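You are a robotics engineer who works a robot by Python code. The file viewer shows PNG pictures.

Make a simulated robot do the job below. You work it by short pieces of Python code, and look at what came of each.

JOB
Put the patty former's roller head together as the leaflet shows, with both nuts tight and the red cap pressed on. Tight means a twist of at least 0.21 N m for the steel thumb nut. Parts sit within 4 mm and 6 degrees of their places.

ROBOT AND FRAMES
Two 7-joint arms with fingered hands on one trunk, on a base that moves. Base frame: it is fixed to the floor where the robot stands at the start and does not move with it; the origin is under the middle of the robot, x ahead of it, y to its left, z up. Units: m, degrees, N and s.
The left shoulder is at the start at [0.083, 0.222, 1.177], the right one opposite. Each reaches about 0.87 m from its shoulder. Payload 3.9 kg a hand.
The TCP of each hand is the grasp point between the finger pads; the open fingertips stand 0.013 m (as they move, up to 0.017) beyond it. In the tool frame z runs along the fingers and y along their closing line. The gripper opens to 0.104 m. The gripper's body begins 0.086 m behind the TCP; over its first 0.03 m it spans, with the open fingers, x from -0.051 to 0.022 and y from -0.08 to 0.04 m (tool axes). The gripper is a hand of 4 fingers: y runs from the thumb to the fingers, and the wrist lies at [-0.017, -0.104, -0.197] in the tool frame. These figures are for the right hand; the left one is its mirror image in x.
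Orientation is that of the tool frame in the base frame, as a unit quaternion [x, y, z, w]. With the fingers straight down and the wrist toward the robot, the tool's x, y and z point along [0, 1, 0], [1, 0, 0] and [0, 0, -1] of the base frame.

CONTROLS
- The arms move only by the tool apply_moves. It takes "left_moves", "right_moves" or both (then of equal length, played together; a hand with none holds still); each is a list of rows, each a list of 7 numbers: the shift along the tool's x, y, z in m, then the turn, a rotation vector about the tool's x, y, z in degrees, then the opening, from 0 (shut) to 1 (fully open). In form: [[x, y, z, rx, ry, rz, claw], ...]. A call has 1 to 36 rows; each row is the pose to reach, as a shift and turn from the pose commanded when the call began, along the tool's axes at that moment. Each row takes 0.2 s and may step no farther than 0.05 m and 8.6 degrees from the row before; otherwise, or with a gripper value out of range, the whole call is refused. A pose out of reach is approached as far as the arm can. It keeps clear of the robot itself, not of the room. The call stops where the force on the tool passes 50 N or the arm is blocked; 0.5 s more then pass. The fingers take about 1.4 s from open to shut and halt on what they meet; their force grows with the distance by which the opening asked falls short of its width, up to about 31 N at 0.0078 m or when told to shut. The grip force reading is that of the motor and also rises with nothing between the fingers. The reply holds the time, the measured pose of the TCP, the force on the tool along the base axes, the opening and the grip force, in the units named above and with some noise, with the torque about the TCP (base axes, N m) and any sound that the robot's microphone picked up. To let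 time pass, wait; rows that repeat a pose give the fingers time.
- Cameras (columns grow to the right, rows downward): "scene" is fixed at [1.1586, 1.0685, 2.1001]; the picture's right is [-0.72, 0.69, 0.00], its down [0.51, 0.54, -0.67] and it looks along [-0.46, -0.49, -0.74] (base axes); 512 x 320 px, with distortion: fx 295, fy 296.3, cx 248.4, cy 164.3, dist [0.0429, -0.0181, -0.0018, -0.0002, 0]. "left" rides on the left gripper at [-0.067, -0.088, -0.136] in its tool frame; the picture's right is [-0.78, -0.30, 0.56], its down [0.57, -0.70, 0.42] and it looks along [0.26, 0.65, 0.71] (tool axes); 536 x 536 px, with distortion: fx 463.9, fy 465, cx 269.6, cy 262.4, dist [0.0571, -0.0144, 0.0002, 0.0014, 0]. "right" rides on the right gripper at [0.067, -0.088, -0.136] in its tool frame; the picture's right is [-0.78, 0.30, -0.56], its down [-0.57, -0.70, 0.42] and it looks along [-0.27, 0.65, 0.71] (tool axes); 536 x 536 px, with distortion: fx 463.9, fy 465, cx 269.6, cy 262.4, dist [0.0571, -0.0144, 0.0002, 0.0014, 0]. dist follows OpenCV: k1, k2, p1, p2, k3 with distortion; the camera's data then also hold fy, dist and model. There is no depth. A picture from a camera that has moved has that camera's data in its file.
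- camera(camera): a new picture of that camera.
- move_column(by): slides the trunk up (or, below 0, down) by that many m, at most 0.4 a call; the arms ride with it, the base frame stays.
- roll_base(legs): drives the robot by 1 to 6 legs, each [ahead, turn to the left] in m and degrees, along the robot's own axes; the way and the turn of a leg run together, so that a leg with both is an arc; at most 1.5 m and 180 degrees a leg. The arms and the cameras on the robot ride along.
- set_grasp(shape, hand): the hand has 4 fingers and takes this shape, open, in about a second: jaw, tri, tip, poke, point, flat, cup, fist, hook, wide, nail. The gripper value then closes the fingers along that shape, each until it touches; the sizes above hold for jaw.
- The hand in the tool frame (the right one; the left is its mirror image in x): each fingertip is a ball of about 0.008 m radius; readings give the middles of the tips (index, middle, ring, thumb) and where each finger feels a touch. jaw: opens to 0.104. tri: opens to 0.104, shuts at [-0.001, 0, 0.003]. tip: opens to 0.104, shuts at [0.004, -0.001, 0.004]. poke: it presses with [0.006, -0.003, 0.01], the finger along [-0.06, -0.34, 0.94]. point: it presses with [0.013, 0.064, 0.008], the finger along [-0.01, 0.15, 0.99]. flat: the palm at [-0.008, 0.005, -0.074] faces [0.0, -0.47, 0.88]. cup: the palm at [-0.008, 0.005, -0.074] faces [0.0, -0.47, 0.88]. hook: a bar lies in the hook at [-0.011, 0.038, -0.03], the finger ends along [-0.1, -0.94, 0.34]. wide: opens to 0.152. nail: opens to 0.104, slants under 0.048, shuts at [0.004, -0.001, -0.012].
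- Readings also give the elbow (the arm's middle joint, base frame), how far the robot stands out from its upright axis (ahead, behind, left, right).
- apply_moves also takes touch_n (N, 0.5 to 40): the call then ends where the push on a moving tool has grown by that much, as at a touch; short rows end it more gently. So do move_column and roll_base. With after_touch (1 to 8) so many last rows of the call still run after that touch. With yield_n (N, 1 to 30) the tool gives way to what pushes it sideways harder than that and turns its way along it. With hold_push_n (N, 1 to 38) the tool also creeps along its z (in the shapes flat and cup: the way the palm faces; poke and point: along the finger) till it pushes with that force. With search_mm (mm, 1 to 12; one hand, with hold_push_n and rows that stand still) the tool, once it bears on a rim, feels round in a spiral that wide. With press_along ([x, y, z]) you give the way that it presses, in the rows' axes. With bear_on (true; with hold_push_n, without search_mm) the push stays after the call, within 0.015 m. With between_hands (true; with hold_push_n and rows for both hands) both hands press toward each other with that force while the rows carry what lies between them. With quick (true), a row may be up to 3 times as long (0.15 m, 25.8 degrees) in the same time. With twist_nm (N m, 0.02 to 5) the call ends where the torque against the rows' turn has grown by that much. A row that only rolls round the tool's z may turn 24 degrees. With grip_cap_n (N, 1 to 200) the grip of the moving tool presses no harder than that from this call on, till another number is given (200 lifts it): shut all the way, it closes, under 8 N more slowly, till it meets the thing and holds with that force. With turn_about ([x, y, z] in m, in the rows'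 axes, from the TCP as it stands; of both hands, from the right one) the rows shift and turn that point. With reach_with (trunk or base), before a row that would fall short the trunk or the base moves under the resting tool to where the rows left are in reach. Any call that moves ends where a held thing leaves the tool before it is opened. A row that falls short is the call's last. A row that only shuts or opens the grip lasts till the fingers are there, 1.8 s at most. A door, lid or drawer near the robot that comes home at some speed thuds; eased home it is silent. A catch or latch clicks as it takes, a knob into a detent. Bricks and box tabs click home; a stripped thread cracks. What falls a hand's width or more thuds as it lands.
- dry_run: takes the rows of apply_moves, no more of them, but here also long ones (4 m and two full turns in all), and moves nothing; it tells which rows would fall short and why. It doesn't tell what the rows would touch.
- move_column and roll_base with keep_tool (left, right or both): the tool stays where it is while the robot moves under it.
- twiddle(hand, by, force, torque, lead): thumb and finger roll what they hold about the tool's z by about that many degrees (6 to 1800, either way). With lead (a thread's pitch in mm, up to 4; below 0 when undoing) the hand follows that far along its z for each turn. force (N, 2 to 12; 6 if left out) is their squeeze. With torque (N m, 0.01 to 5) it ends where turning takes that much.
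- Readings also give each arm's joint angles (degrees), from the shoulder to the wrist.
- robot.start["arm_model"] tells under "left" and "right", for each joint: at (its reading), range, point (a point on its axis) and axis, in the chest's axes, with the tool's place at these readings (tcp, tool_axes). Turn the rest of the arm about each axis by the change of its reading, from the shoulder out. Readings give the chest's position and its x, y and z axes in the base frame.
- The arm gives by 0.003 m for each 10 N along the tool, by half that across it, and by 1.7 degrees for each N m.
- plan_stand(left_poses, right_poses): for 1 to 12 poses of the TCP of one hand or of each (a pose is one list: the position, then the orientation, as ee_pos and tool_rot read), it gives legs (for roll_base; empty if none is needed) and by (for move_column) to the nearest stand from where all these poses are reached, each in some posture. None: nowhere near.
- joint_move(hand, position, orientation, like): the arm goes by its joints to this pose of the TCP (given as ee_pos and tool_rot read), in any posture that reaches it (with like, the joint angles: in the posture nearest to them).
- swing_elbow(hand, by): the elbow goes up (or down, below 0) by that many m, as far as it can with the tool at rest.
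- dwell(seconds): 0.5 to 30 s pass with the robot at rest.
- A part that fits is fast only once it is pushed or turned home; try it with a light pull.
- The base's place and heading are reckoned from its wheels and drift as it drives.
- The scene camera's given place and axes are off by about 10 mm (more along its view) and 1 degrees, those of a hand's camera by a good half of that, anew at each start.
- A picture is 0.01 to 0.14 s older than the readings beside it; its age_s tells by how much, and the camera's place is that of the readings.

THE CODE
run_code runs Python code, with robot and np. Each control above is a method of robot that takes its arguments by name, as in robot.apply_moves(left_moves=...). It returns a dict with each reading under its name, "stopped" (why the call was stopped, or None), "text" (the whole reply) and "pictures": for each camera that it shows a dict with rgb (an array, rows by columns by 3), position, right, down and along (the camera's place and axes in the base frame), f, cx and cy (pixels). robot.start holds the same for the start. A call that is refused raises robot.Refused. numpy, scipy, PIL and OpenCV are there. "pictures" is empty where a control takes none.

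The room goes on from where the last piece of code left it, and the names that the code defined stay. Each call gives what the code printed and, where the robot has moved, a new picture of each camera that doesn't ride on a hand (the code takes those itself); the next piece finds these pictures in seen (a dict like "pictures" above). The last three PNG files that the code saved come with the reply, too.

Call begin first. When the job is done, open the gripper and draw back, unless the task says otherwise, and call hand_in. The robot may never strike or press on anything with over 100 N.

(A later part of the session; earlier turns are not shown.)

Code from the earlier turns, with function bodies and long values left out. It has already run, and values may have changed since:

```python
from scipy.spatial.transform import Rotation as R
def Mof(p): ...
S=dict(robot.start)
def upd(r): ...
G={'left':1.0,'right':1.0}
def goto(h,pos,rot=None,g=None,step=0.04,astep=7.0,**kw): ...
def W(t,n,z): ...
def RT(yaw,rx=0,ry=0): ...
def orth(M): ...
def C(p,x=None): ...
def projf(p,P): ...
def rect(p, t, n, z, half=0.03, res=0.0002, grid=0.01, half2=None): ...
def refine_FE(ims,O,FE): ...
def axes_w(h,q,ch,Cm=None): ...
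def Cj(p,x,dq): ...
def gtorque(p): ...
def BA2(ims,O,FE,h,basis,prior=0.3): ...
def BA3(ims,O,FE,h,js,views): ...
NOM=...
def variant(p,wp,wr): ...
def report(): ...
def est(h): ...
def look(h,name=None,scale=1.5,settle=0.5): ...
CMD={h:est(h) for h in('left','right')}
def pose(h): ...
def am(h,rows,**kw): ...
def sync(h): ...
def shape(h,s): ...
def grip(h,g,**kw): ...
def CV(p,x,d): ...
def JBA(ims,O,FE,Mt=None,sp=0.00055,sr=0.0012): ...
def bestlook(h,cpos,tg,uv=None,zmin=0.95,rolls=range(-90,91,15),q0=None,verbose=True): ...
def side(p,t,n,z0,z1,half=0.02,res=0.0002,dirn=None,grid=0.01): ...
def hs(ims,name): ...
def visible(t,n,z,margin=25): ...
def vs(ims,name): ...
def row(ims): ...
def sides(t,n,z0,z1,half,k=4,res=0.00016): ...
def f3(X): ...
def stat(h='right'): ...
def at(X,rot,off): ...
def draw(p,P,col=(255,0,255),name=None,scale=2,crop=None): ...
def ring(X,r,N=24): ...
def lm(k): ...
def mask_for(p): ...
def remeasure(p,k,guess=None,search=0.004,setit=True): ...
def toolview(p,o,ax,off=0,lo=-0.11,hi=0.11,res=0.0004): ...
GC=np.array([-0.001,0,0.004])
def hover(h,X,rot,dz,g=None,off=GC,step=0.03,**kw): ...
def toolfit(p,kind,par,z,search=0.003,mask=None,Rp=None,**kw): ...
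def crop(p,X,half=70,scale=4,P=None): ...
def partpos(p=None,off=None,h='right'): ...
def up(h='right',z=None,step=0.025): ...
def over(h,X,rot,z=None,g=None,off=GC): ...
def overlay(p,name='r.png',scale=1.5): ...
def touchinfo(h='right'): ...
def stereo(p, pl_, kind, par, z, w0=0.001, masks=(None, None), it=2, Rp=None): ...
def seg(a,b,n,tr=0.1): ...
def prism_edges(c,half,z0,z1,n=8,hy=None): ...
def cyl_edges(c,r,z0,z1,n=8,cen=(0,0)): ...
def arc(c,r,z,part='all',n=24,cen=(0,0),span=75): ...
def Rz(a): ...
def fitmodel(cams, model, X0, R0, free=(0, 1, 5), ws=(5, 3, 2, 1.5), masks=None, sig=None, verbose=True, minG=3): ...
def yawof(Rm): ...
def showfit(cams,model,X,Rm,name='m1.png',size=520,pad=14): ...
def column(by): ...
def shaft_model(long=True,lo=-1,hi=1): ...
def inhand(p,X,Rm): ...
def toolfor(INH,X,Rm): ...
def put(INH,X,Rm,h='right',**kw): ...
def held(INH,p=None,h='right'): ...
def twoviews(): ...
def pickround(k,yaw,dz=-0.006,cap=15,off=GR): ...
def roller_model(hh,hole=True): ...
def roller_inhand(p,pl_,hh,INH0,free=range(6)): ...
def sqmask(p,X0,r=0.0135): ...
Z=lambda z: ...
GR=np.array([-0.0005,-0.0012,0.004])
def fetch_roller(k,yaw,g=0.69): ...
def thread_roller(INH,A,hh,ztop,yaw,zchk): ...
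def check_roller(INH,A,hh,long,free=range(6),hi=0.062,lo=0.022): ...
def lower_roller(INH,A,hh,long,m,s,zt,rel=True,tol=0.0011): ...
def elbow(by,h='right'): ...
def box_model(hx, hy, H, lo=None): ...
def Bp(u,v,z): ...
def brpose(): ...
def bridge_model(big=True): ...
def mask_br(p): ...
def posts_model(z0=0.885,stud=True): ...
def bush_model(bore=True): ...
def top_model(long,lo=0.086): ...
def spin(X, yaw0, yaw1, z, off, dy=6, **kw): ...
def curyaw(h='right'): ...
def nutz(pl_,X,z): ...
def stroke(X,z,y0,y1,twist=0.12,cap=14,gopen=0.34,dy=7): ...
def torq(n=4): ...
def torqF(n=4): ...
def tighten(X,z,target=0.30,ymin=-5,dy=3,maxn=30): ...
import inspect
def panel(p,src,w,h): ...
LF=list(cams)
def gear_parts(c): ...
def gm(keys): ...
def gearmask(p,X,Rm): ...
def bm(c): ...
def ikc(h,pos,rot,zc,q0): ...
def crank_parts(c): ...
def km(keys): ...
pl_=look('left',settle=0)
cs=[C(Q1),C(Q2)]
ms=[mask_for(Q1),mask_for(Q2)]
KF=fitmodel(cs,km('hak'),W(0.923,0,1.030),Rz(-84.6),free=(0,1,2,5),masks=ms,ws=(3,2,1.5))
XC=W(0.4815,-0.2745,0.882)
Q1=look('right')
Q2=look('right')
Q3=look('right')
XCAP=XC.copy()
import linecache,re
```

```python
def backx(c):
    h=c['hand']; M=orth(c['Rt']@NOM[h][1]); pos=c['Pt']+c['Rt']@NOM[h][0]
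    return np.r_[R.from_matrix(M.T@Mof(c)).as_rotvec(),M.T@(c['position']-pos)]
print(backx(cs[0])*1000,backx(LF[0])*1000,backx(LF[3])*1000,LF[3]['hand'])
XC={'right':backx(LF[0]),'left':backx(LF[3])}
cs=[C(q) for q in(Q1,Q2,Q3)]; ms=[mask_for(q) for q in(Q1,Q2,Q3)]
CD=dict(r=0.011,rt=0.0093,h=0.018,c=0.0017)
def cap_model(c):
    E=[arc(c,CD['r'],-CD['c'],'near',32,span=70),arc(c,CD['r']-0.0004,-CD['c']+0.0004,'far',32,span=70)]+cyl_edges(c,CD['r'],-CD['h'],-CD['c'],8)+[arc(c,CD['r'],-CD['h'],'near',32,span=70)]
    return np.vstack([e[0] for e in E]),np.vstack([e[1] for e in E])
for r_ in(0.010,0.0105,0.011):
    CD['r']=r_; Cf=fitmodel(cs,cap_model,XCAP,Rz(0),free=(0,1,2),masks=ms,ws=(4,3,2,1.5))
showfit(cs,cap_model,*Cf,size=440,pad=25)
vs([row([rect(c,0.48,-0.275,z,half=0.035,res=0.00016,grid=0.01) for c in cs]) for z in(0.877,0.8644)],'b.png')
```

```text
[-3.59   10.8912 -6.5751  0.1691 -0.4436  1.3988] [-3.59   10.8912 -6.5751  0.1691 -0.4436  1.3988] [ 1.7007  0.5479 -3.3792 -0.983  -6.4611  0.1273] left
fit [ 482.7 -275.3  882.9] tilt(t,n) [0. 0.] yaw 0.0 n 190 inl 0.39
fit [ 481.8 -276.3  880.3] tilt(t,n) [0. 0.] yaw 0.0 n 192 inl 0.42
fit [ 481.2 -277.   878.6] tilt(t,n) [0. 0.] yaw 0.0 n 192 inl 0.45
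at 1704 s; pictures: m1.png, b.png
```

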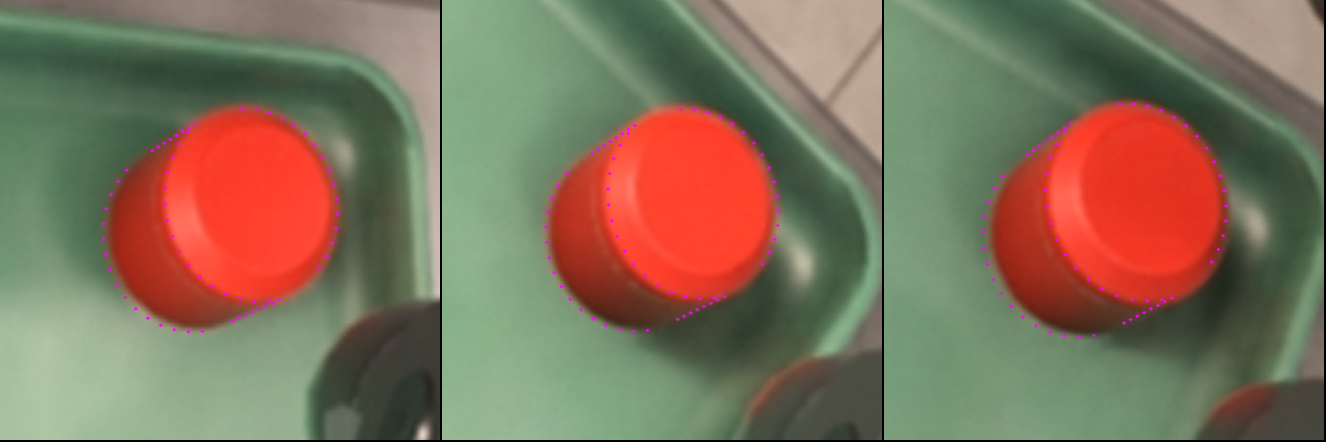

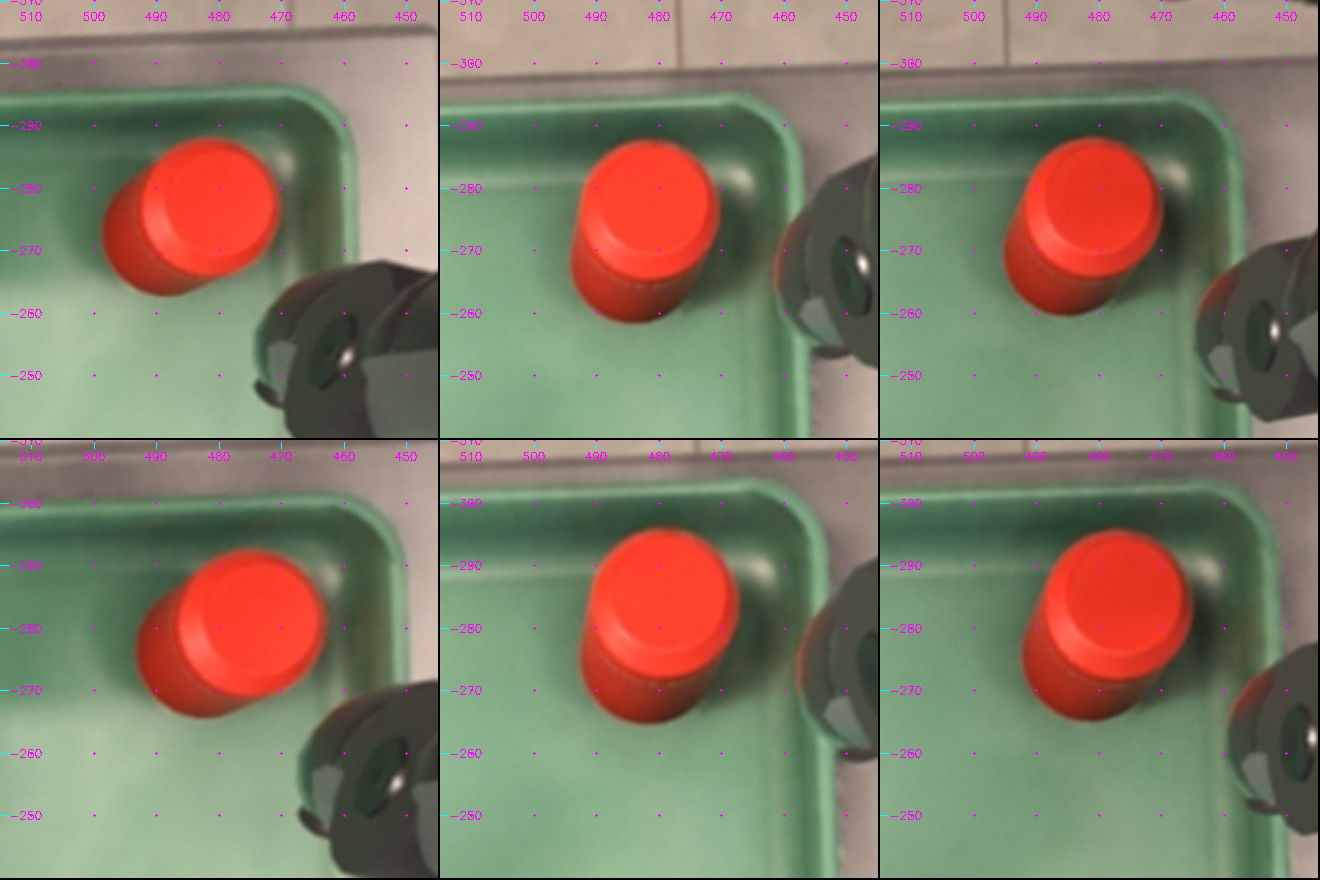

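```python
CD.update(r=0.0106,h=0.016,c=0.002)
Cf=fitmodel(cs,cap_model,W(0.4822,-0.2755,0.8805),Rz(0),free=(0,1,2),masks=ms,ws=(3,2,1.5))
goto('right',W(0.482,-0.255,0.915),RT(-3),step=0.02)
grip('right',0.55); tips=np.array(S['right_fingertips']); print(tips)
FM=(tips[0]+tips[1])/2
Xv=W(0.4820,-0.2758-0.0145,0.897)
goto('right',at(Xv,RT(-3),FM),RT(-3),step=0.008,touch_n=2); stat()
Q=look('right'); Cq=fitmodel([C(Q)],cap_model,np.r_[Cf[0][:2],0.8805],Rz(0),free=(0,1),masks=[mask_for(Q)],ws=(3,2,1.5))
print([f3(Q['Pt']+Q['Rt']@x) for x in Q['tips']])
showfit([C(Q)],cap_model,*Cq,size=700,pad=70)
```

```text
fit [ 482.  -276.2  880.3] tilt(t,n) [0. 0.] yaw 0.0 n 192 inl 0.36
[[ 0.0103  0.0356  0.0048]
 [-0.0117  0.0356  0.0044]
 [-0.0308 -0.0073 -0.054 ]
 [-0.0003 -0.0368  0.0036]]
tcp [ 484.8 -255.9  902.2] cmd [ 484.6 -255.1  901.8] F [ 0.4 -0.7 -0.1] T [ 0.01 -0.   -0.05] w 0.0551 gf 0.1 q [ 69.  44. -69.  48.  68. -47.  29.]
fit [ 481.6 -276.2  880.5] tilt(t,n) [0. 0.] yaw 0.0 n 64 inl 0.5
[array([ 493.4, -292.2,  897.6]), array([ 471.4, -291.2,  898. ]), array([ 454.4, -247.5,  956.5]), array([ 486.1, -219.4,  898.9])]
at 1709 s; pictures: scene, m1.png
```

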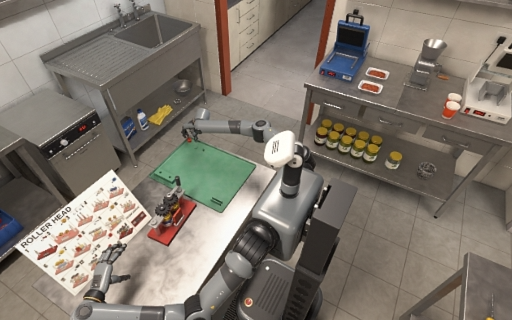

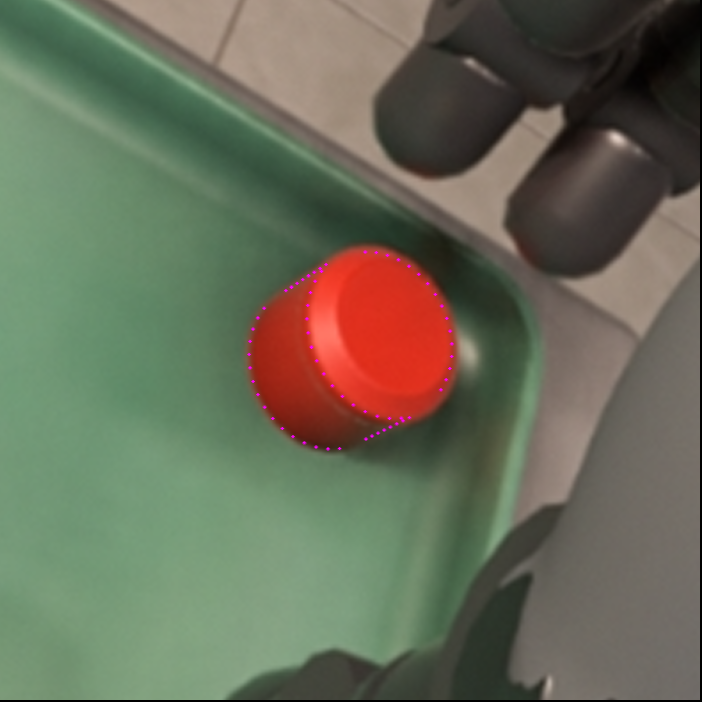

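```python
Xv=W(0.4814,-0.2880,0.890)
r=goto('right',at(Xv,RT(-3),FM),RT(-3),step=0.003,touch_n=1.5); stat()
Xv=W(0.4814,-0.2880,0.881)
if not r['stopped']: r=goto('right',at(Xv,RT(-3),FM),RT(-3),step=0.001,touch_n=1.2); stat()
print(touchinfo())
Q=look('right'); Cq=fitmodel([C(Q)],cap_model,np.r_[Cf[0][:2],0.8805],Rz(0),free=(0,1),masks=[mask_for(Q)],ws=(3,2,1.5))
print([f3(Q['Pt']+Q['Rt']@x) for x in Q['tips']])
showfit([C(Q)],cap_model,*Cq,size=700,pad=50)
```

```text
tcp [ 483.3 -252.   894. ] cmd [ 483.8 -252.3  894.4] F [-0.1  0.2  0.2] T [0.03 0.02 0.01] w 0.0551 gf 0.1 q [ 68.  44. -69.  50.  67. -46.  30.]
tcp [ 483.8 -252.7  886. ] cmd [ 483.9 -252.6  885.7] F [-0.4 -0.2  1.3] T [ 0.   -0.03 -0.03] w 0.0551 gf 0.0 q [ 68.  44. -69.  49.  66. -45.  30.]
['right_fingertips: [[0.0103, 0.0356, 0.0048], [-0.0117, 0.0356, 0.0044], [-0.0308, -0.0073, -0.054], [-0.0003, -0.0368, 0.0036]]']
fit [ 482.5 -274.8  880.5] tilt(t,n) [0. 0.] yaw 0.0 n 53 inl 0.49
[array([ 492. , -289.6,  881.2]), array([ 470.1, -288.4,  881.6]), array([ 453.4, -244.5,  940. ]), array([ 485.5, -216.7,  882.4])]
at 1715 s; pictures: scene, m1.png
```

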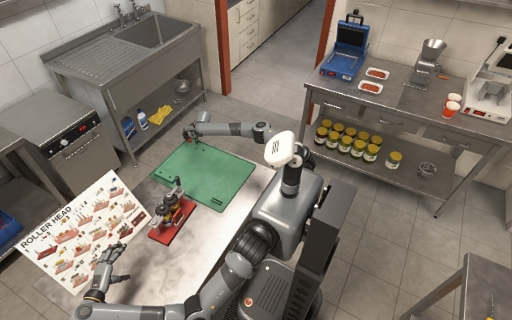

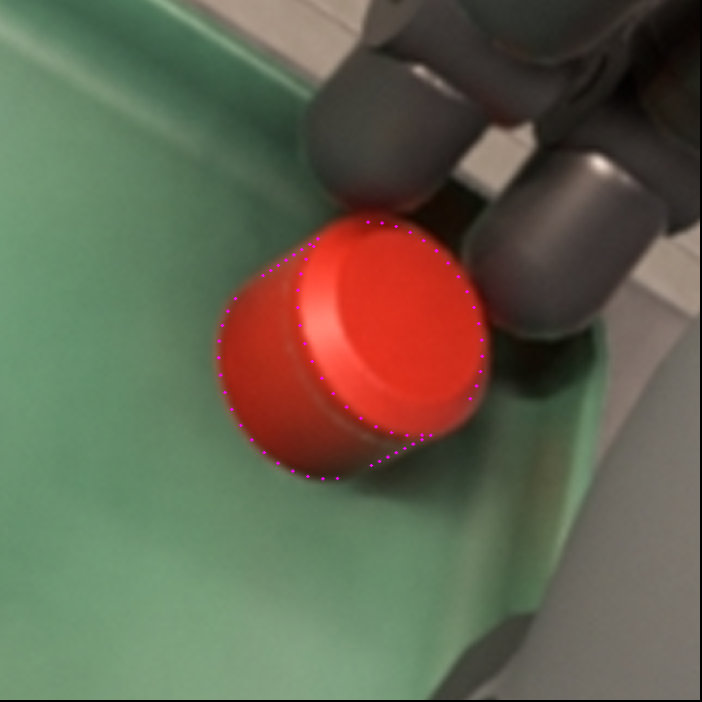

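```python
ims=[]; Cq0=Cq
for Xv,yw in((W(0.4820,-0.2840,0.8805),-3),(W(0.4835,-0.2790,0.878),-5)):
    r=goto('right',at(Xv,RT(yw),FM),RT(yw),step=0.001,touch_n=2); stat()
    Q=look('right'); g0=np.r_[(Xv+W(0.001,0.0145,0)-W(0,0,0))[:2],0.8805]
    Cq=fitmodel([C(Q)],cap_model,g0,Rz(0),free=(0,1),masks=[mask_for(Q)],ws=(6,4,3,2,1.5))
    ims+=showfit([C(Q)],cap_model,*Cq,size=600,pad=50,name=None)
    if r['stopped']: break
hs(ims,'a.png')
```

```text
tcp [ 484.2 -248.5  885.6] cmd [ 484.5 -248.5  885.3] F [-0.7  0.4 -0.3] T [-0.01  0.    0.02] w 0.0551 gf 0.1 q [ 67.  45. -69.  51.  66. -46.  32.]
fit [ 482.8 -270.1  880.5] tilt(t,n) [0. 0.] yaw 0.0 n 53 inl 0.6
tcp [ 487.6 -244.1  883.8] cmd [ 487.4 -243.8  883. ] F [ 0.6  0.2 -0.1] T [ 0.01 -0.01  0.  ] w 0.0551 gf 0.2 q [ 66.  46. -69.  54.  63. -46.  36.]
fit [ 485.3 -264.1  880.5] tilt(t,n) [0. 0.] yaw 0.0 n 51 inl 0.57
at 1721 s; pictures: scene, a.png
```

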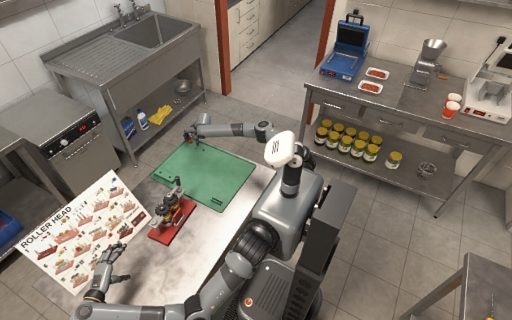

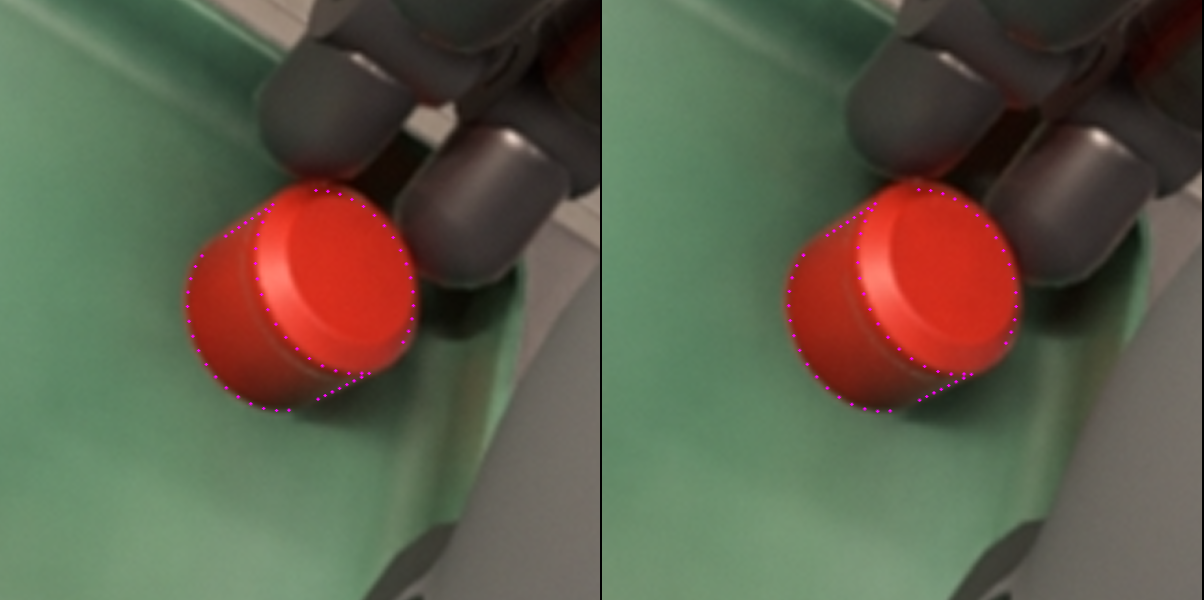

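```python
for g_ in(0.50,0.45,0.40,0.35,0.31):
    am('right',[[0,0,0,0,0,0,float(G['right']+(g_-G['right'])*k)] for k in(0.34,0.67,1.0)])
stat(); print(touchinfo())
Q=look('right'); tp=[Q['Pt']+Q['Rt']@x for x in Q['tips']]; print([f3(x) for x in tp])
g0=np.r_[((tp[0]+tp[1])/2+W(0.001,0.0145,0)-W(0,0,0))[:2],0.8805]
Cq=fitmodel([C(Q)],cap_model,g0,Rz(0),free=(0,1),masks=[mask_for(Q)],ws=(6,4,3,2,1.5)); print(inhand(Q,*Cq)[0])
showfit([C(Q)],cap_model,*Cq,size=700,pad=60)
```

```text
tcp [ 488.  -243.2  883.2] cmd [ 487.9 -243.3  883.1] F [ 0.9 -0.6 -0.7] T [-0.01  0.    0.02] w 0.0324 gf 0.0 q [ 66.  46. -69.  54.  63. -46.  36.]
['right_fingertips: [[0.0083, 0.0244, 0.0043], [-0.0116, 0.0239, 0.0035], [-0.0308, -0.0073, -0.054], [-0.0006, -0.0247, 0.0028]]']
[array([ 494.1, -269. ,  879.2]), array([ 474.3, -266.8,  880. ]), array([ 457.8, -234.3,  937.6]), array([ 489.8, -220. ,  880.4])]
fit [ 484.4 -253.1  880.5] tilt(t,n) [0. 0.] yaw 0.0 n 39 inl 0.36
[-0.0026  0.0094  0.003 ]
at 1729 s; pictures: scene, m1.png
```

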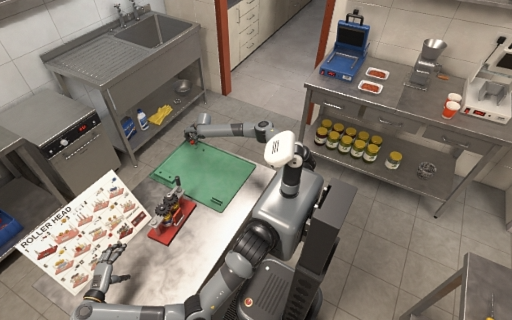

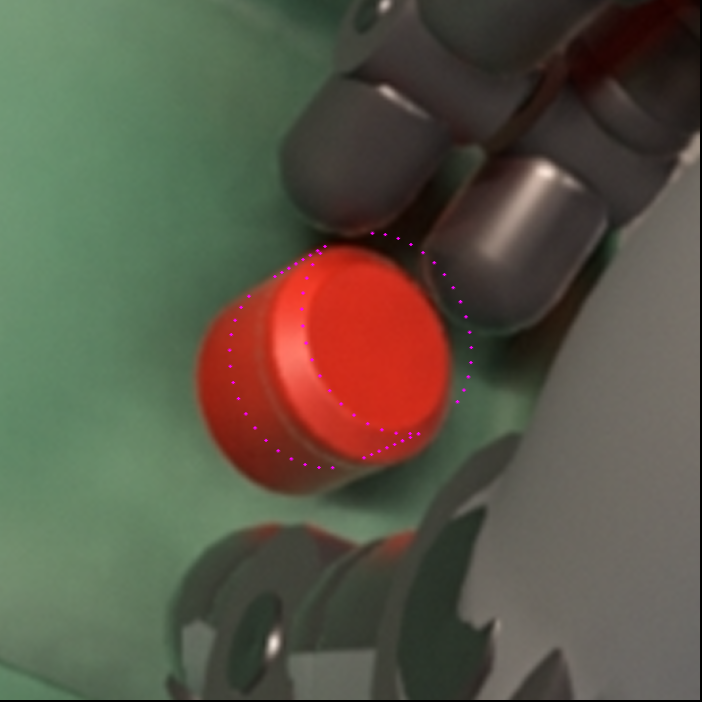

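```python
Cq=fitmodel([C(Q)],cap_model,W(0.4858,-0.249,0.8805),Rz(0),free=(0,1),masks=[mask_for(Q)],ws=(5,4,3,2,1.5)); print(inhand(Q,*Cq)[0])
ims=showfit([C(Q)],cap_model,*Cq,size=500,pad=40,name=None)
X=Cq[0].copy(); rotC=RT(-3)
r=hover('right',X,rotC,-0.002,off=GR,step=0.0015,touch_n=2); stat()
r=hover('right',X,rotC,-0.006,off=GR,step=0.001,touch_n=1.5); stat(); print(touchinfo())
pb=look('right'); Cb=fitmodel([C(pb)],cap_model,X,Rz(0),free=(0,1),masks=[mask_for(pb)],ws=(4,3,2,1.5)); print(inhand(pb,*Cb)[0],[f3(pb['Pt']+pb['Rt']@x) for x in pb['tips']])
hs(ims+showfit([C(pb)],cap_model,*Cb,size=500,pad=40,name=None),'a.png')
```

```text
fit [ 486.6 -249.   880.5] tilt(t,n) [0. 0.] yaw 0.0 n 58 inl 0.5
[-0.0008  0.0051  0.003 ]
tcp [ 485.9 -250.1  882.4] cmd [ 486.7 -250.1  882.5] F [-0.4 -0.5  0.1] T [-0.01  0.   -0.04] w 0.0328 gf 0.0 q [ 67.  44. -69.  50.  65. -46.  32.]
tcp [ 487.3 -249.8  878. ] cmd [ 487.1 -250.1  878.3] F [ 0.  -0.3  0. ] T [ 0.01 -0.   -0.01] w 0.0328 gf 0.1 q [ 66.  44. -69.  50.  65. -45.  31.]
['right_fingertips: [[0.0083, 0.0244, 0.0043], [-0.0116, 0.0239, 0.0035], [-0.0308, -0.0073, -0.054], [0.0, -0.0241, 0.0032]]']
fit [ 487.3 -249.6  880.5] tilt(t,n) [0. 0.] yaw 0.0 n 51 inl 0.55
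[-0.0001 -0.0014 -0.0019] [array([ 494.4, -275.8,  874.4]), array([ 474.5, -274.3,  875.2]), array([ 456.8, -241.9,  932.5]), array([ 488.6, -227. ,  875.3])]
at 1734 s; pictures: scene, a.png
```

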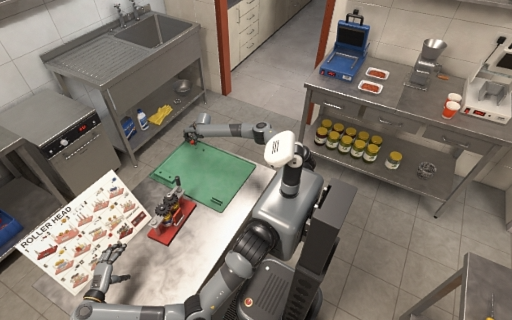

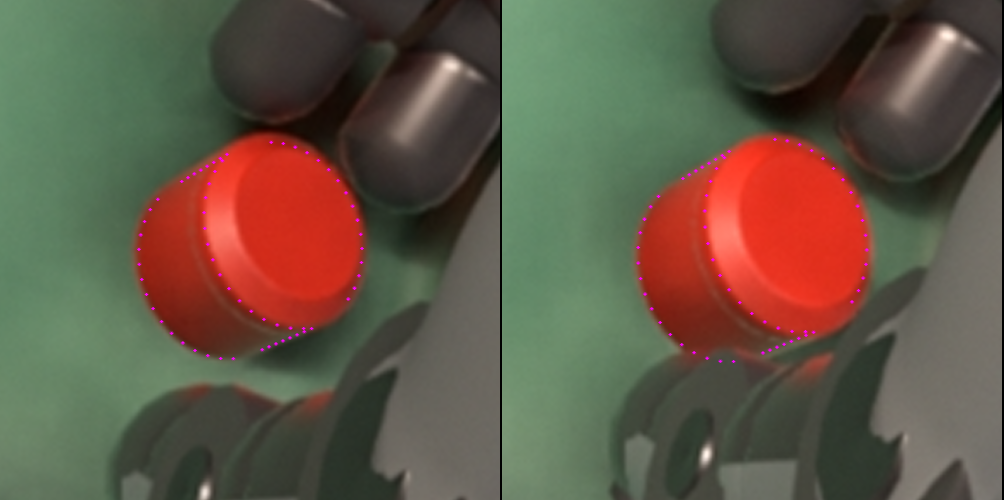

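```python
grip('right',0.0,grip_cap_n=16); upd(robot.dwell(seconds=1)); stat(); print(touchinfo())
goto('right',CMD['right'][0]+[0,0,0.03],step=0.008); stat()
p=look('right'); IN=inhand(pb,*Cb)
def capmask(p,X):
    m=np.ones((536,536),'u1'); u,v=projf(C(p),X); m[int(v)+17:,:]=0; return m
Xh,Rh=held(IN,p)
Ch=fitmodel([C(p)],cap_model,Xh,Rh,free=(0,1),masks=[capmask(p,Xh)],ws=(4,3,2,1.5)); INH=inhand(p,*Ch); print(INH[0])
showfit([C(p)],cap_model,*Ch,size=600,pad=40)
```

```text
tcp [ 487.4 -249.9  877.9] cmd [ 487.2 -250.1  878.4] F [ 0.1  0.7 -0.1] T [-0.03 -0.01  0.01] w 0.0161 gf 14.7 q [ 66.  44. -69.  50.  65. -45.  31.]
['right_fingertips: [[0.008, 0.014, 0.0026], [-0.0107, 0.0131, 0.0035], [-0.0307, -0.0056, -0.0645], [0.0006, -0.016, 0.0011]]', 'right_touch: [[0.0055, 0.0083, 0.0031], [-0.0086, 0.0083, 0.003], -, [-0.0002, -0.0102, 0.0017]]']
tcp [ 486.9 -249.9  907.9] cmd [ 487.1 -250.1  908.3] F [ 1.4  0.1 -0.1] T [-0.01 -0.04  0.  ] w 0.0154 gf 15.8 q [ 68.  46. -67.  53.  66. -48.  32.]
fit [ 485.3 -251.6  910.1] tilt(t,n) [-0.  0.] yaw -0.0 n 41 inl 0.56
[-0.0015  0.0014 -0.0019]
at 1740 s; pictures: scene, m1.png
```

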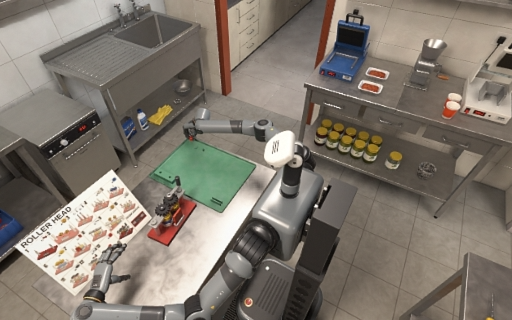

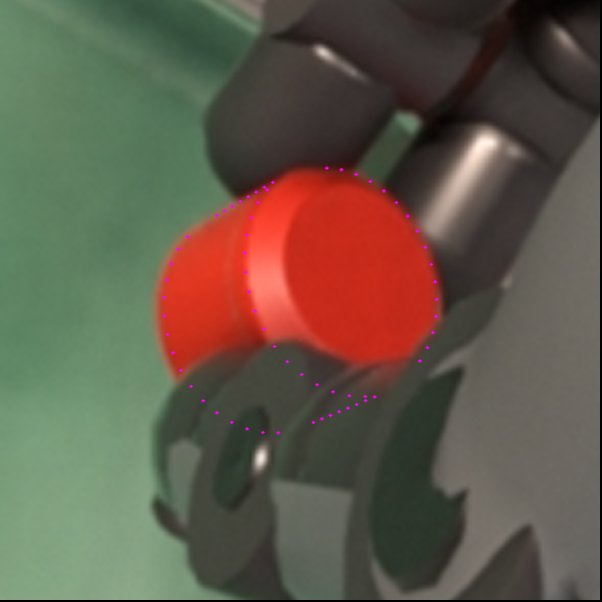

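```python
goto('right',W(0.56,-0.16,0.96),RT(5),step=0.025)
goto('right',W(0.68,-0.07,1.03),RT(15),step=0.025); stat()
column(1.31-S['chest position'][2]); stat(); stat('left')
goto('right',W(0.76,-0.02,1.125),RT(15),step=0.025)
Rc=RT(15)*INH[1]
put(INH,W(0.9230,0.0,1.125),Rc,step=0.025); stat()
put(INH,W(0.9230,0.0,1.067),Rc,step=0.01,touch_n=3); stat()
p,pl_=twoviews(); Xh,Rh=held(INH,p); print(f3(Xh))
Ch=fitmodel([C(p)],cap_model,Xh,Rh,free=(0,1),masks=[capmask(p,Xh)],ws=(4,3,2,1.5)); print(inhand(p,*Ch)[0])
Kq=fitmodel([C(p)],km('h'),W(0.923,0,1.030),Rz(-86),free=(0,1),masks=[mask_for(p)],ws=(4,3,2,1.5))
GB2=fitmodel([C(p)],gm('tr'),W(0.923,0,1.012),Rz(-85),free=(0,1,5),masks=[mask_for(p)],ws=(3,2,1.5))
hs([side(C(pl_),.9232,.0,1.0,1.085,half=0.03,res=0.00012),crop(p,W(0.923,0,1.05),half=90,scale=4,P=[W(0.923,0,1.044),Ch[0]])],'a.png')
```

```text
tcp [ 680.3  -70.1 1029.5] cmd [ 680.1  -70.  1029.8] F [ 0.9 -0.6 -0.3] T [-0.01  0.02  0.01] w 0.0154 gf 15.8 q [ 70.  66. -64. 115.  61. -66.  55.]
chest [0.6025, 0.7507, 1.3099] elbows [1217.5  387.7 1122.2] [ 372.6  251.2 1268.5]
tcp [ 679.9  -69.4 1030. ] cmd [ 679.9  -69.4 1030. ] F [-0.1  0.3 -0.6] T [-0.01 -0.02  0.01] w 0.0147 gf 16.3 q [ 59.  61. -71. 110.  44. -56.  60.]
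tcp [1235.9   62.8 1022.9] cmd [1235.9   62.8 1022.9] F [-0.9 -0.4 -0.3] T [-0.01 -0.01  0.  ] w 0.096 gf 0.2 q [  16.   42.   30.   58.  112. -105.  -65.]
tcp [ 924.8    1.7 1122.6] cmd [ 924.3    1.7 1122.9] F [-0.7  0.4  0.5] T [-0.02  0.01 -0.03] w 0.0147 gf 15.9 q [ 78.  28. -73. 104.  46. -82.  79.]
tcp [ 923.9   -0.9 1064.3] cmd [ 924.     0.9 1064.9] F [-0.7  0.8 -0.7] T [ 0.02 -0.01 -0.02] w 0.0147 gf 16.1 q [ 74.  27. -78. 101.  40. -77.  81.]
[ 922.9   -2.3 1066.1]
fit [ 922.7   -2.3 1066.1] tilt(t,n) [0.4 0.1] yaw 18.1 n 38 inl 0.63
[-0.0016  0.0014 -0.0019]
fit [ 922.3   -0.9 1030. ] tilt(t,n) [0. 0.] yaw -86.0 n 17 inl 0.65
fit [ 922.6   -0.6 1012. ] tilt(t,n) [0. 0.] yaw -84.8 n 101 inl 0.53
at 1756 s; pictures: scene, a.png
```

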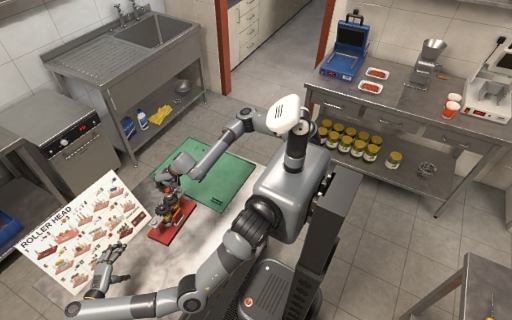

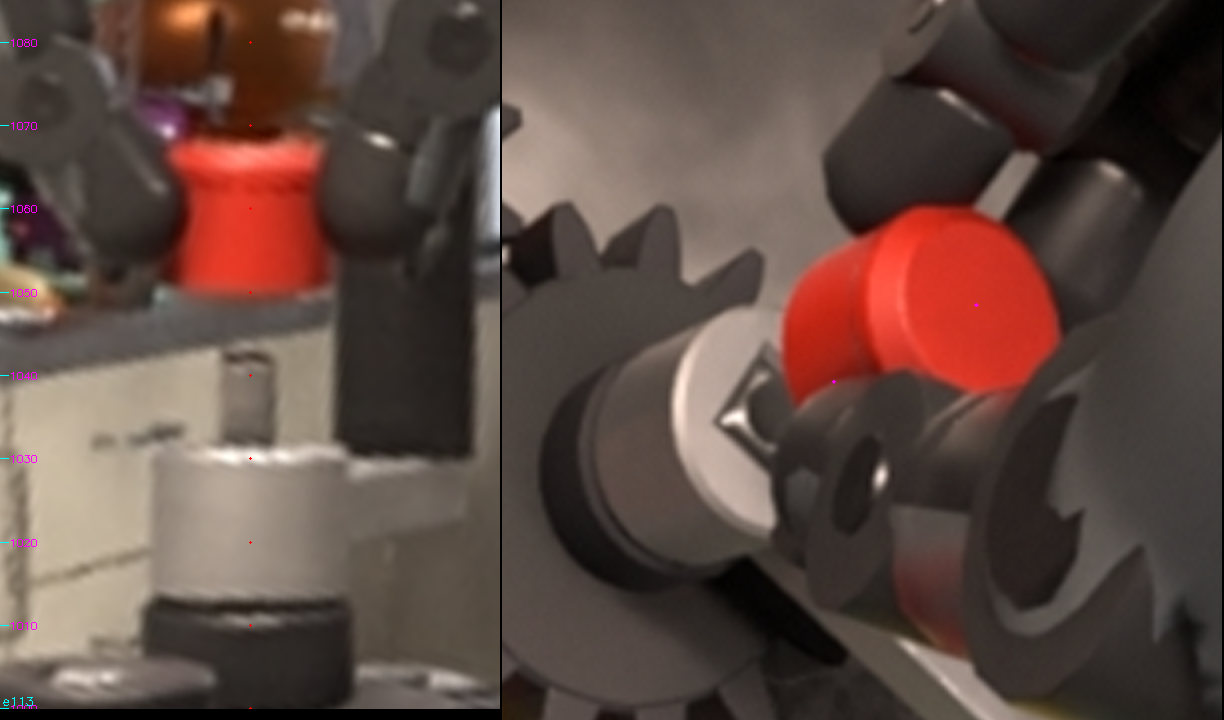

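```python
CD.update(h=0.018,c=0.0025,r=0.0108)
m=capmask(p,Xh)
Ch=fitmodel([C(p)],cap_model,np.r_[Xh[:2],1.068],Rz(0),free=(0,1),masks=[m],ws=(4,3,2,1.5)); print(inhand(p,*Ch)[0])
def botm(c):
    E=[arc(c,0.010,-0.018,'near',48,span=80)]+cyl_edges(c,0.010,-0.018,-0.007,10); return np.vstack([e[0] for e in E]),np.vstack([e[1] for e in E])
def topm(c):
    E=[arc(c,0.0083,0,'near',32,span=70),arc(c,0.0108,-0.0025,'near',32,span=70)]; return np.vstack([e[0] for e in E]),np.vstack([e[1] for e in E])
Cbm=fitmodel([C(p)],botm,*Ch,free=(0,1),masks=[m],ws=(3,2,1.5))
Ctm=fitmodel([C(p)],topm,*Ch,free=(0,1),masks=[m],ws=(3,2,1.5))
cs_=[C(pb)]
b0=fitmodel(cs_,botm,np.r_[Cb[0][:2],0.8824],Rz(0),free=(0,1),masks=[mask_for(pb)],ws=(4,3,2,1.5)); t0=fitmodel(cs_,topm,np.r_[Cb[0][:2],0.8824],Rz(0),free=(0,1),ws=(4,3,2,1.5))
hs(showfit([C(p)],botm,*Cbm,size=450,pad=20,name=None)+showfit([C(p)],topm,*Ctm,size=450,pad=20,name=None)+showfit(cs_,botm,*b0,size=450,pad=20,name=None)+showfit(cs_,topm,*t0,size=450,pad=20,name=None),'a.png')
```

```text
fit [ 922.7   -1.  1068. ] tilt(t,n) [0. 0.] yaw 0.0 n 36 inl 0.72
[-0.0013  0.0002 -0.0038]
fit [ 923.5   -1.7 1068. ] tilt(t,n) [0. 0.] yaw 0.0 n 20 inl 0.95
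fit [ 922.7   -0.9 1068. ] tilt(t,n) [0. 0.] yaw 0.0 n 19 inl 0.84
fit [ 488.1 -249.6  882.4] tilt(t,n) [0. 0.] yaw 0.0 n 36 inl 0.75
fit [ 487.5 -248.9  882.4] tilt(t,n) [0. 0.] yaw 0.0 n 32 inl 0.78
at 1756 s; pictures: a.png
```

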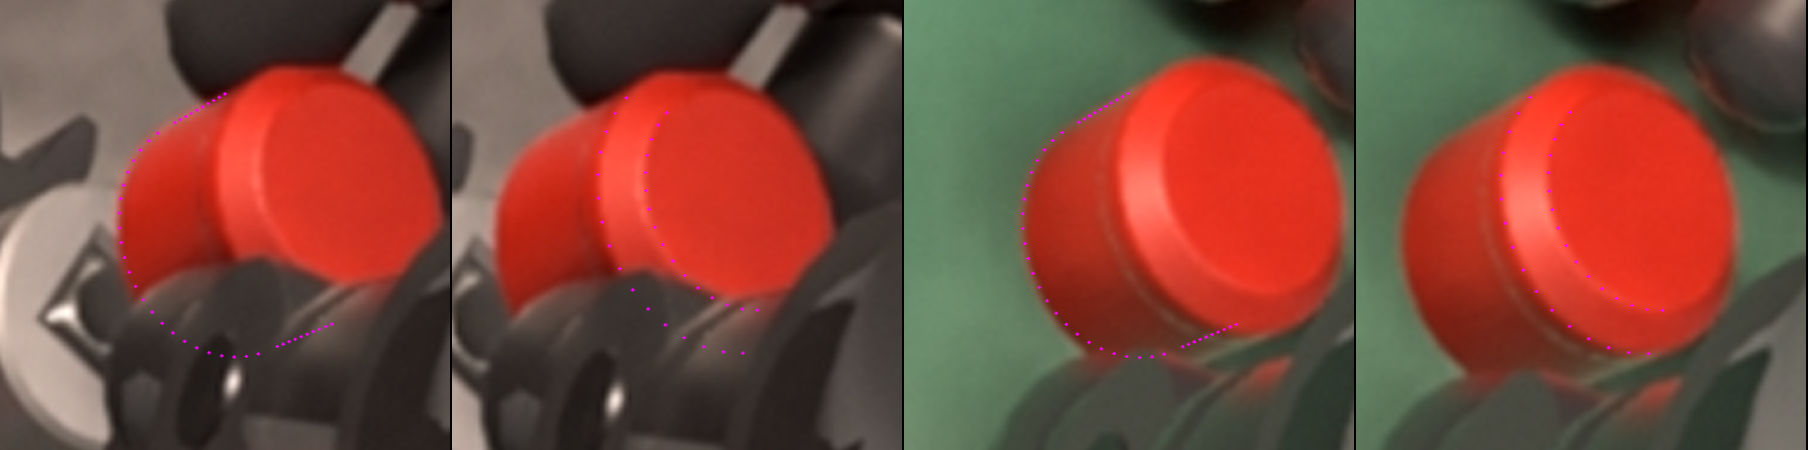

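```python
INH=(inhand(p,*Ch)[0],INH[1])
r=put(INH,W(0.9226,-0.0003,1.064),Rc,step=0.001,touch_n=2); stat(); print(f3(held(INH)[0]))
p,pl_=twoviews(); ims=[side(C(pl_),.9232,.0,1.01,1.08,half=0.025,res=0.00012)]
print(f3(held(INH,p)[0])); Kq=fitmodel([C(p)],km('h'),W(0.923,0,1.030),Rz(-86),free=(0,1),masks=[mask_for(p)],ws=(4,3,2,1.5))
r=put(INH,W(0.9226,-0.0003,1.050),Rc,step=0.001,touch_n=3); stat(); print(f3(held(INH)[0]))
p,pl_=twoviews()
hs(ims+[side(C(pl_),.9232,.0,1.01,1.08,half=0.025,res=0.00012),crop(p,W(0.923,0,1.045),half=75,scale=4,P=[held(INH,p)[0]])],'a.png')
```

```text
tcp [ 924.6    0.4 1060.4] cmd [ 924.1    0.3 1060.3] F [ 0.2 -0.5  0. ] T [0. 0. 0.] w 0.0147 gf 15.8 q [ 74.  26. -78. 101.  40. -77.  81.]
[ 923.3   -0.1 1064.2]
[ 923.    -0.5 1064. ]
fit [ 922.3   -1.  1030. ] tilt(t,n) [0. 0.] yaw -86.0 n 19 inl 0.47
tcp [ 925.1    0.  1046. ] cmd [ 924.2    0.2 1046.1] F [-1.1  0.7 -0.2] T [-0.03 -0.02 -0.01] w 0.0141 gf 15.8 q [ 73.  26. -79. 100.  38. -76.  82.]
[ 923.9   -0.5 1049.8]
at 1764 s; pictures: scene, a.png
```

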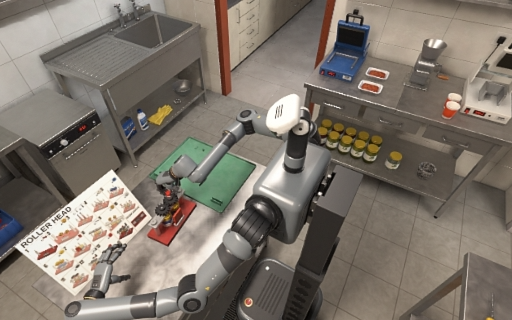

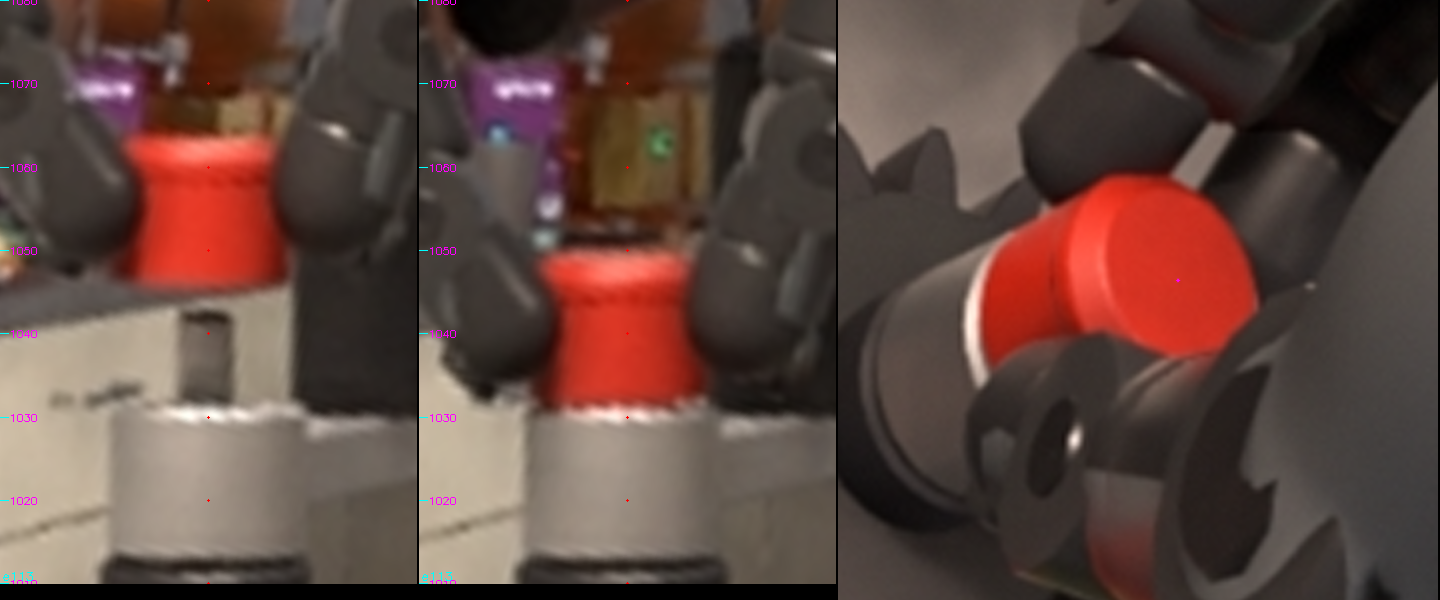

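```python
grip('right',0.0,grip_cap_n=26); stat()
P0=CMD['right'][0].copy()
for i in range(1,9):
    r=goto('right',P0+[0,0,-0.001*i],step=0.0005); t,F=torqF(1)
    print(i,'z',round(S['right_ee_pos'][2]*1000,1),'F',F.round(1),'gf',S.get('right_grip_force'),S['right_gripper_width'],[l for l in r['text'].split('\n') if 'sound' in l.lower() or 'click' in l.lower() or 'heard' in l.lower()])
    if F[2]>14: break
p,pl_=twoviews()
hs([side(C(pl_),.9232,.0,1.01,1.08,half=0.025,res=0.00012),crop(p,W(0.923,0,1.045),half=75,scale=4,P=[held(INH,p)[0]])],'a.png')
```

```text
tcp [ 925.3   -0.1 1045.9] cmd [ 924.5    0.1 1046.1] F [-0.4  0.2  0.7] T [ 0.01  0.01 -0.01] w 0.0124 gf 26.4 q [ 73.  26. -79. 100.  38. -76.  82.]
1 z 1044.8 F [-0.5  0.   0.4] gf None 0.0115 []
2 z 1044.4 F [-0.1  0.3  1.9] gf None 0.0115 []
3 z 1045.6 F [0.4 0.1 2.2] gf None 0.0116 []
4 z 1045.2 F [0.3 0.  3.5] gf None 0.012 []
5 z 1043.3 F [ 0.  -0.   5.5] gf None 0.0121 []
6 z 1043.3 F [-0.8 -0.4  5.7] gf None 0.0121 []
  >> heard: snap
7 z 1043.1 F [-0.9 -0.2  7.4] gf None 0.0119 ['heard: snap']
off by [-0.0008  0.0004  0.0056] 0.5
8 z 1042.9 F [-0.7  0.4  8.9] gf None 0.012 []
at 1778 s; pictures: scene, a.png
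```

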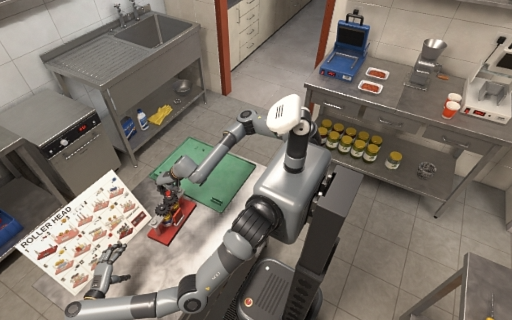

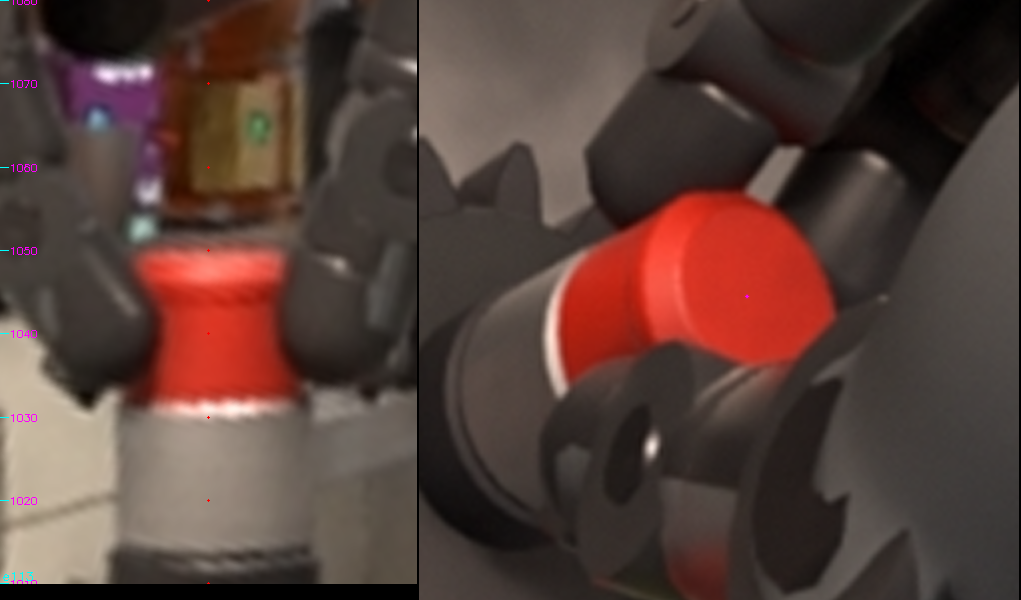

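```python
def zrow(dz,**kw):
    r=upd(robot.apply_moves(right_moves=[[0,0,float(-dz/2),0,0,0,0.0],[0,0,float(-dz),0,0,0,0.0],[0,0,float(-dz),0,0,0,0.0]],**kw))
    t,F=torqF(2); print('z',round(S['right_ee_pos'][2]*1000,1),'F',F.round(1),r['stopped'],[l for l in r['text'].split('\n') if 'heard' in l]); return F
for i in range(12):
    F=zrow(0.001)
    if F[2]<-1.8: break
sync('right')
p,pl_=twoviews(); ims=[side(C(pl_),.9232,.0,0.98,1.07,half=0.04,res=0.00015)]
for i in range(14):
    F=zrow(-0.001)
    if F[2]>8: break
p,pl_=twoviews(); hs(ims+[side(C(pl_),.9232,.0,0.98,1.07,half=0.04,res=0.00015)],'a.png')
for i in range(10):
    F=zrow(0.001)
    if F[2]<2.0: break
sync('right'); stat()
```

```text
z 1043.0 F [-0.3  0.   7.7] None []
z 1043.3 F [-0.4 -0.1  6.6] None []
z 1043.3 F [-0.2 -0.2  5.9] None []
z 1043.5 F [-0.7  0.1  4.6] None []
z 1043.6 F [-0.5 -0.4  3.1] None []
z 1044.1 F [-0.5  0.1  1. ] None []
z 1044.3 F [-0.3 -0.  -1.5] None []
z 1044.3 F [ 0.3 -0.5 -3.6] None []
z 1043.2 F [ 0.2 -0.6 -0.7] None []
z 1043.1 F [-0.2 -0.4  0.3] None []
z 1042.8 F [ 0.1 -0.4  2.4] None []
z 1043.3 F [-0.2 -0.1  4.2] None []
z 1043.2 F [-0.5 -0.1  6. ] None []
z 1043.0 F [ 0.7 -0.1  7.4] None []
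z 1043.0 F [-0.3 -0.3  7.3] None []
z 1042.8 F [-0.7 -0.6  9. ] None []
z 1042.9 F [-0.2  0.4  7.6] None []
z 1043.0 F [-0.1  0.   5.8] None []
z 1043.0 F [-0.3 -0.3  6.1] None []
z 1043.0 F [-0.5 -0.6  4.6] None []
z 1043.1 F [-0.3 -0.3  2.7] None []
z 1043.3 F [-0.3  0.   0.7] None []
tcp [ 923.9    0.7 1043.7] cmd [ 923.9    0.7 1043.7] F [-0.9 -0.   0.3] T [-0.09 -0.03  0.02] w 0.0119 gf 25.8 q [ 73.  26. -80. 100.  38. -75.  82.]
at 1822 s; pictures: scene, a.png
```

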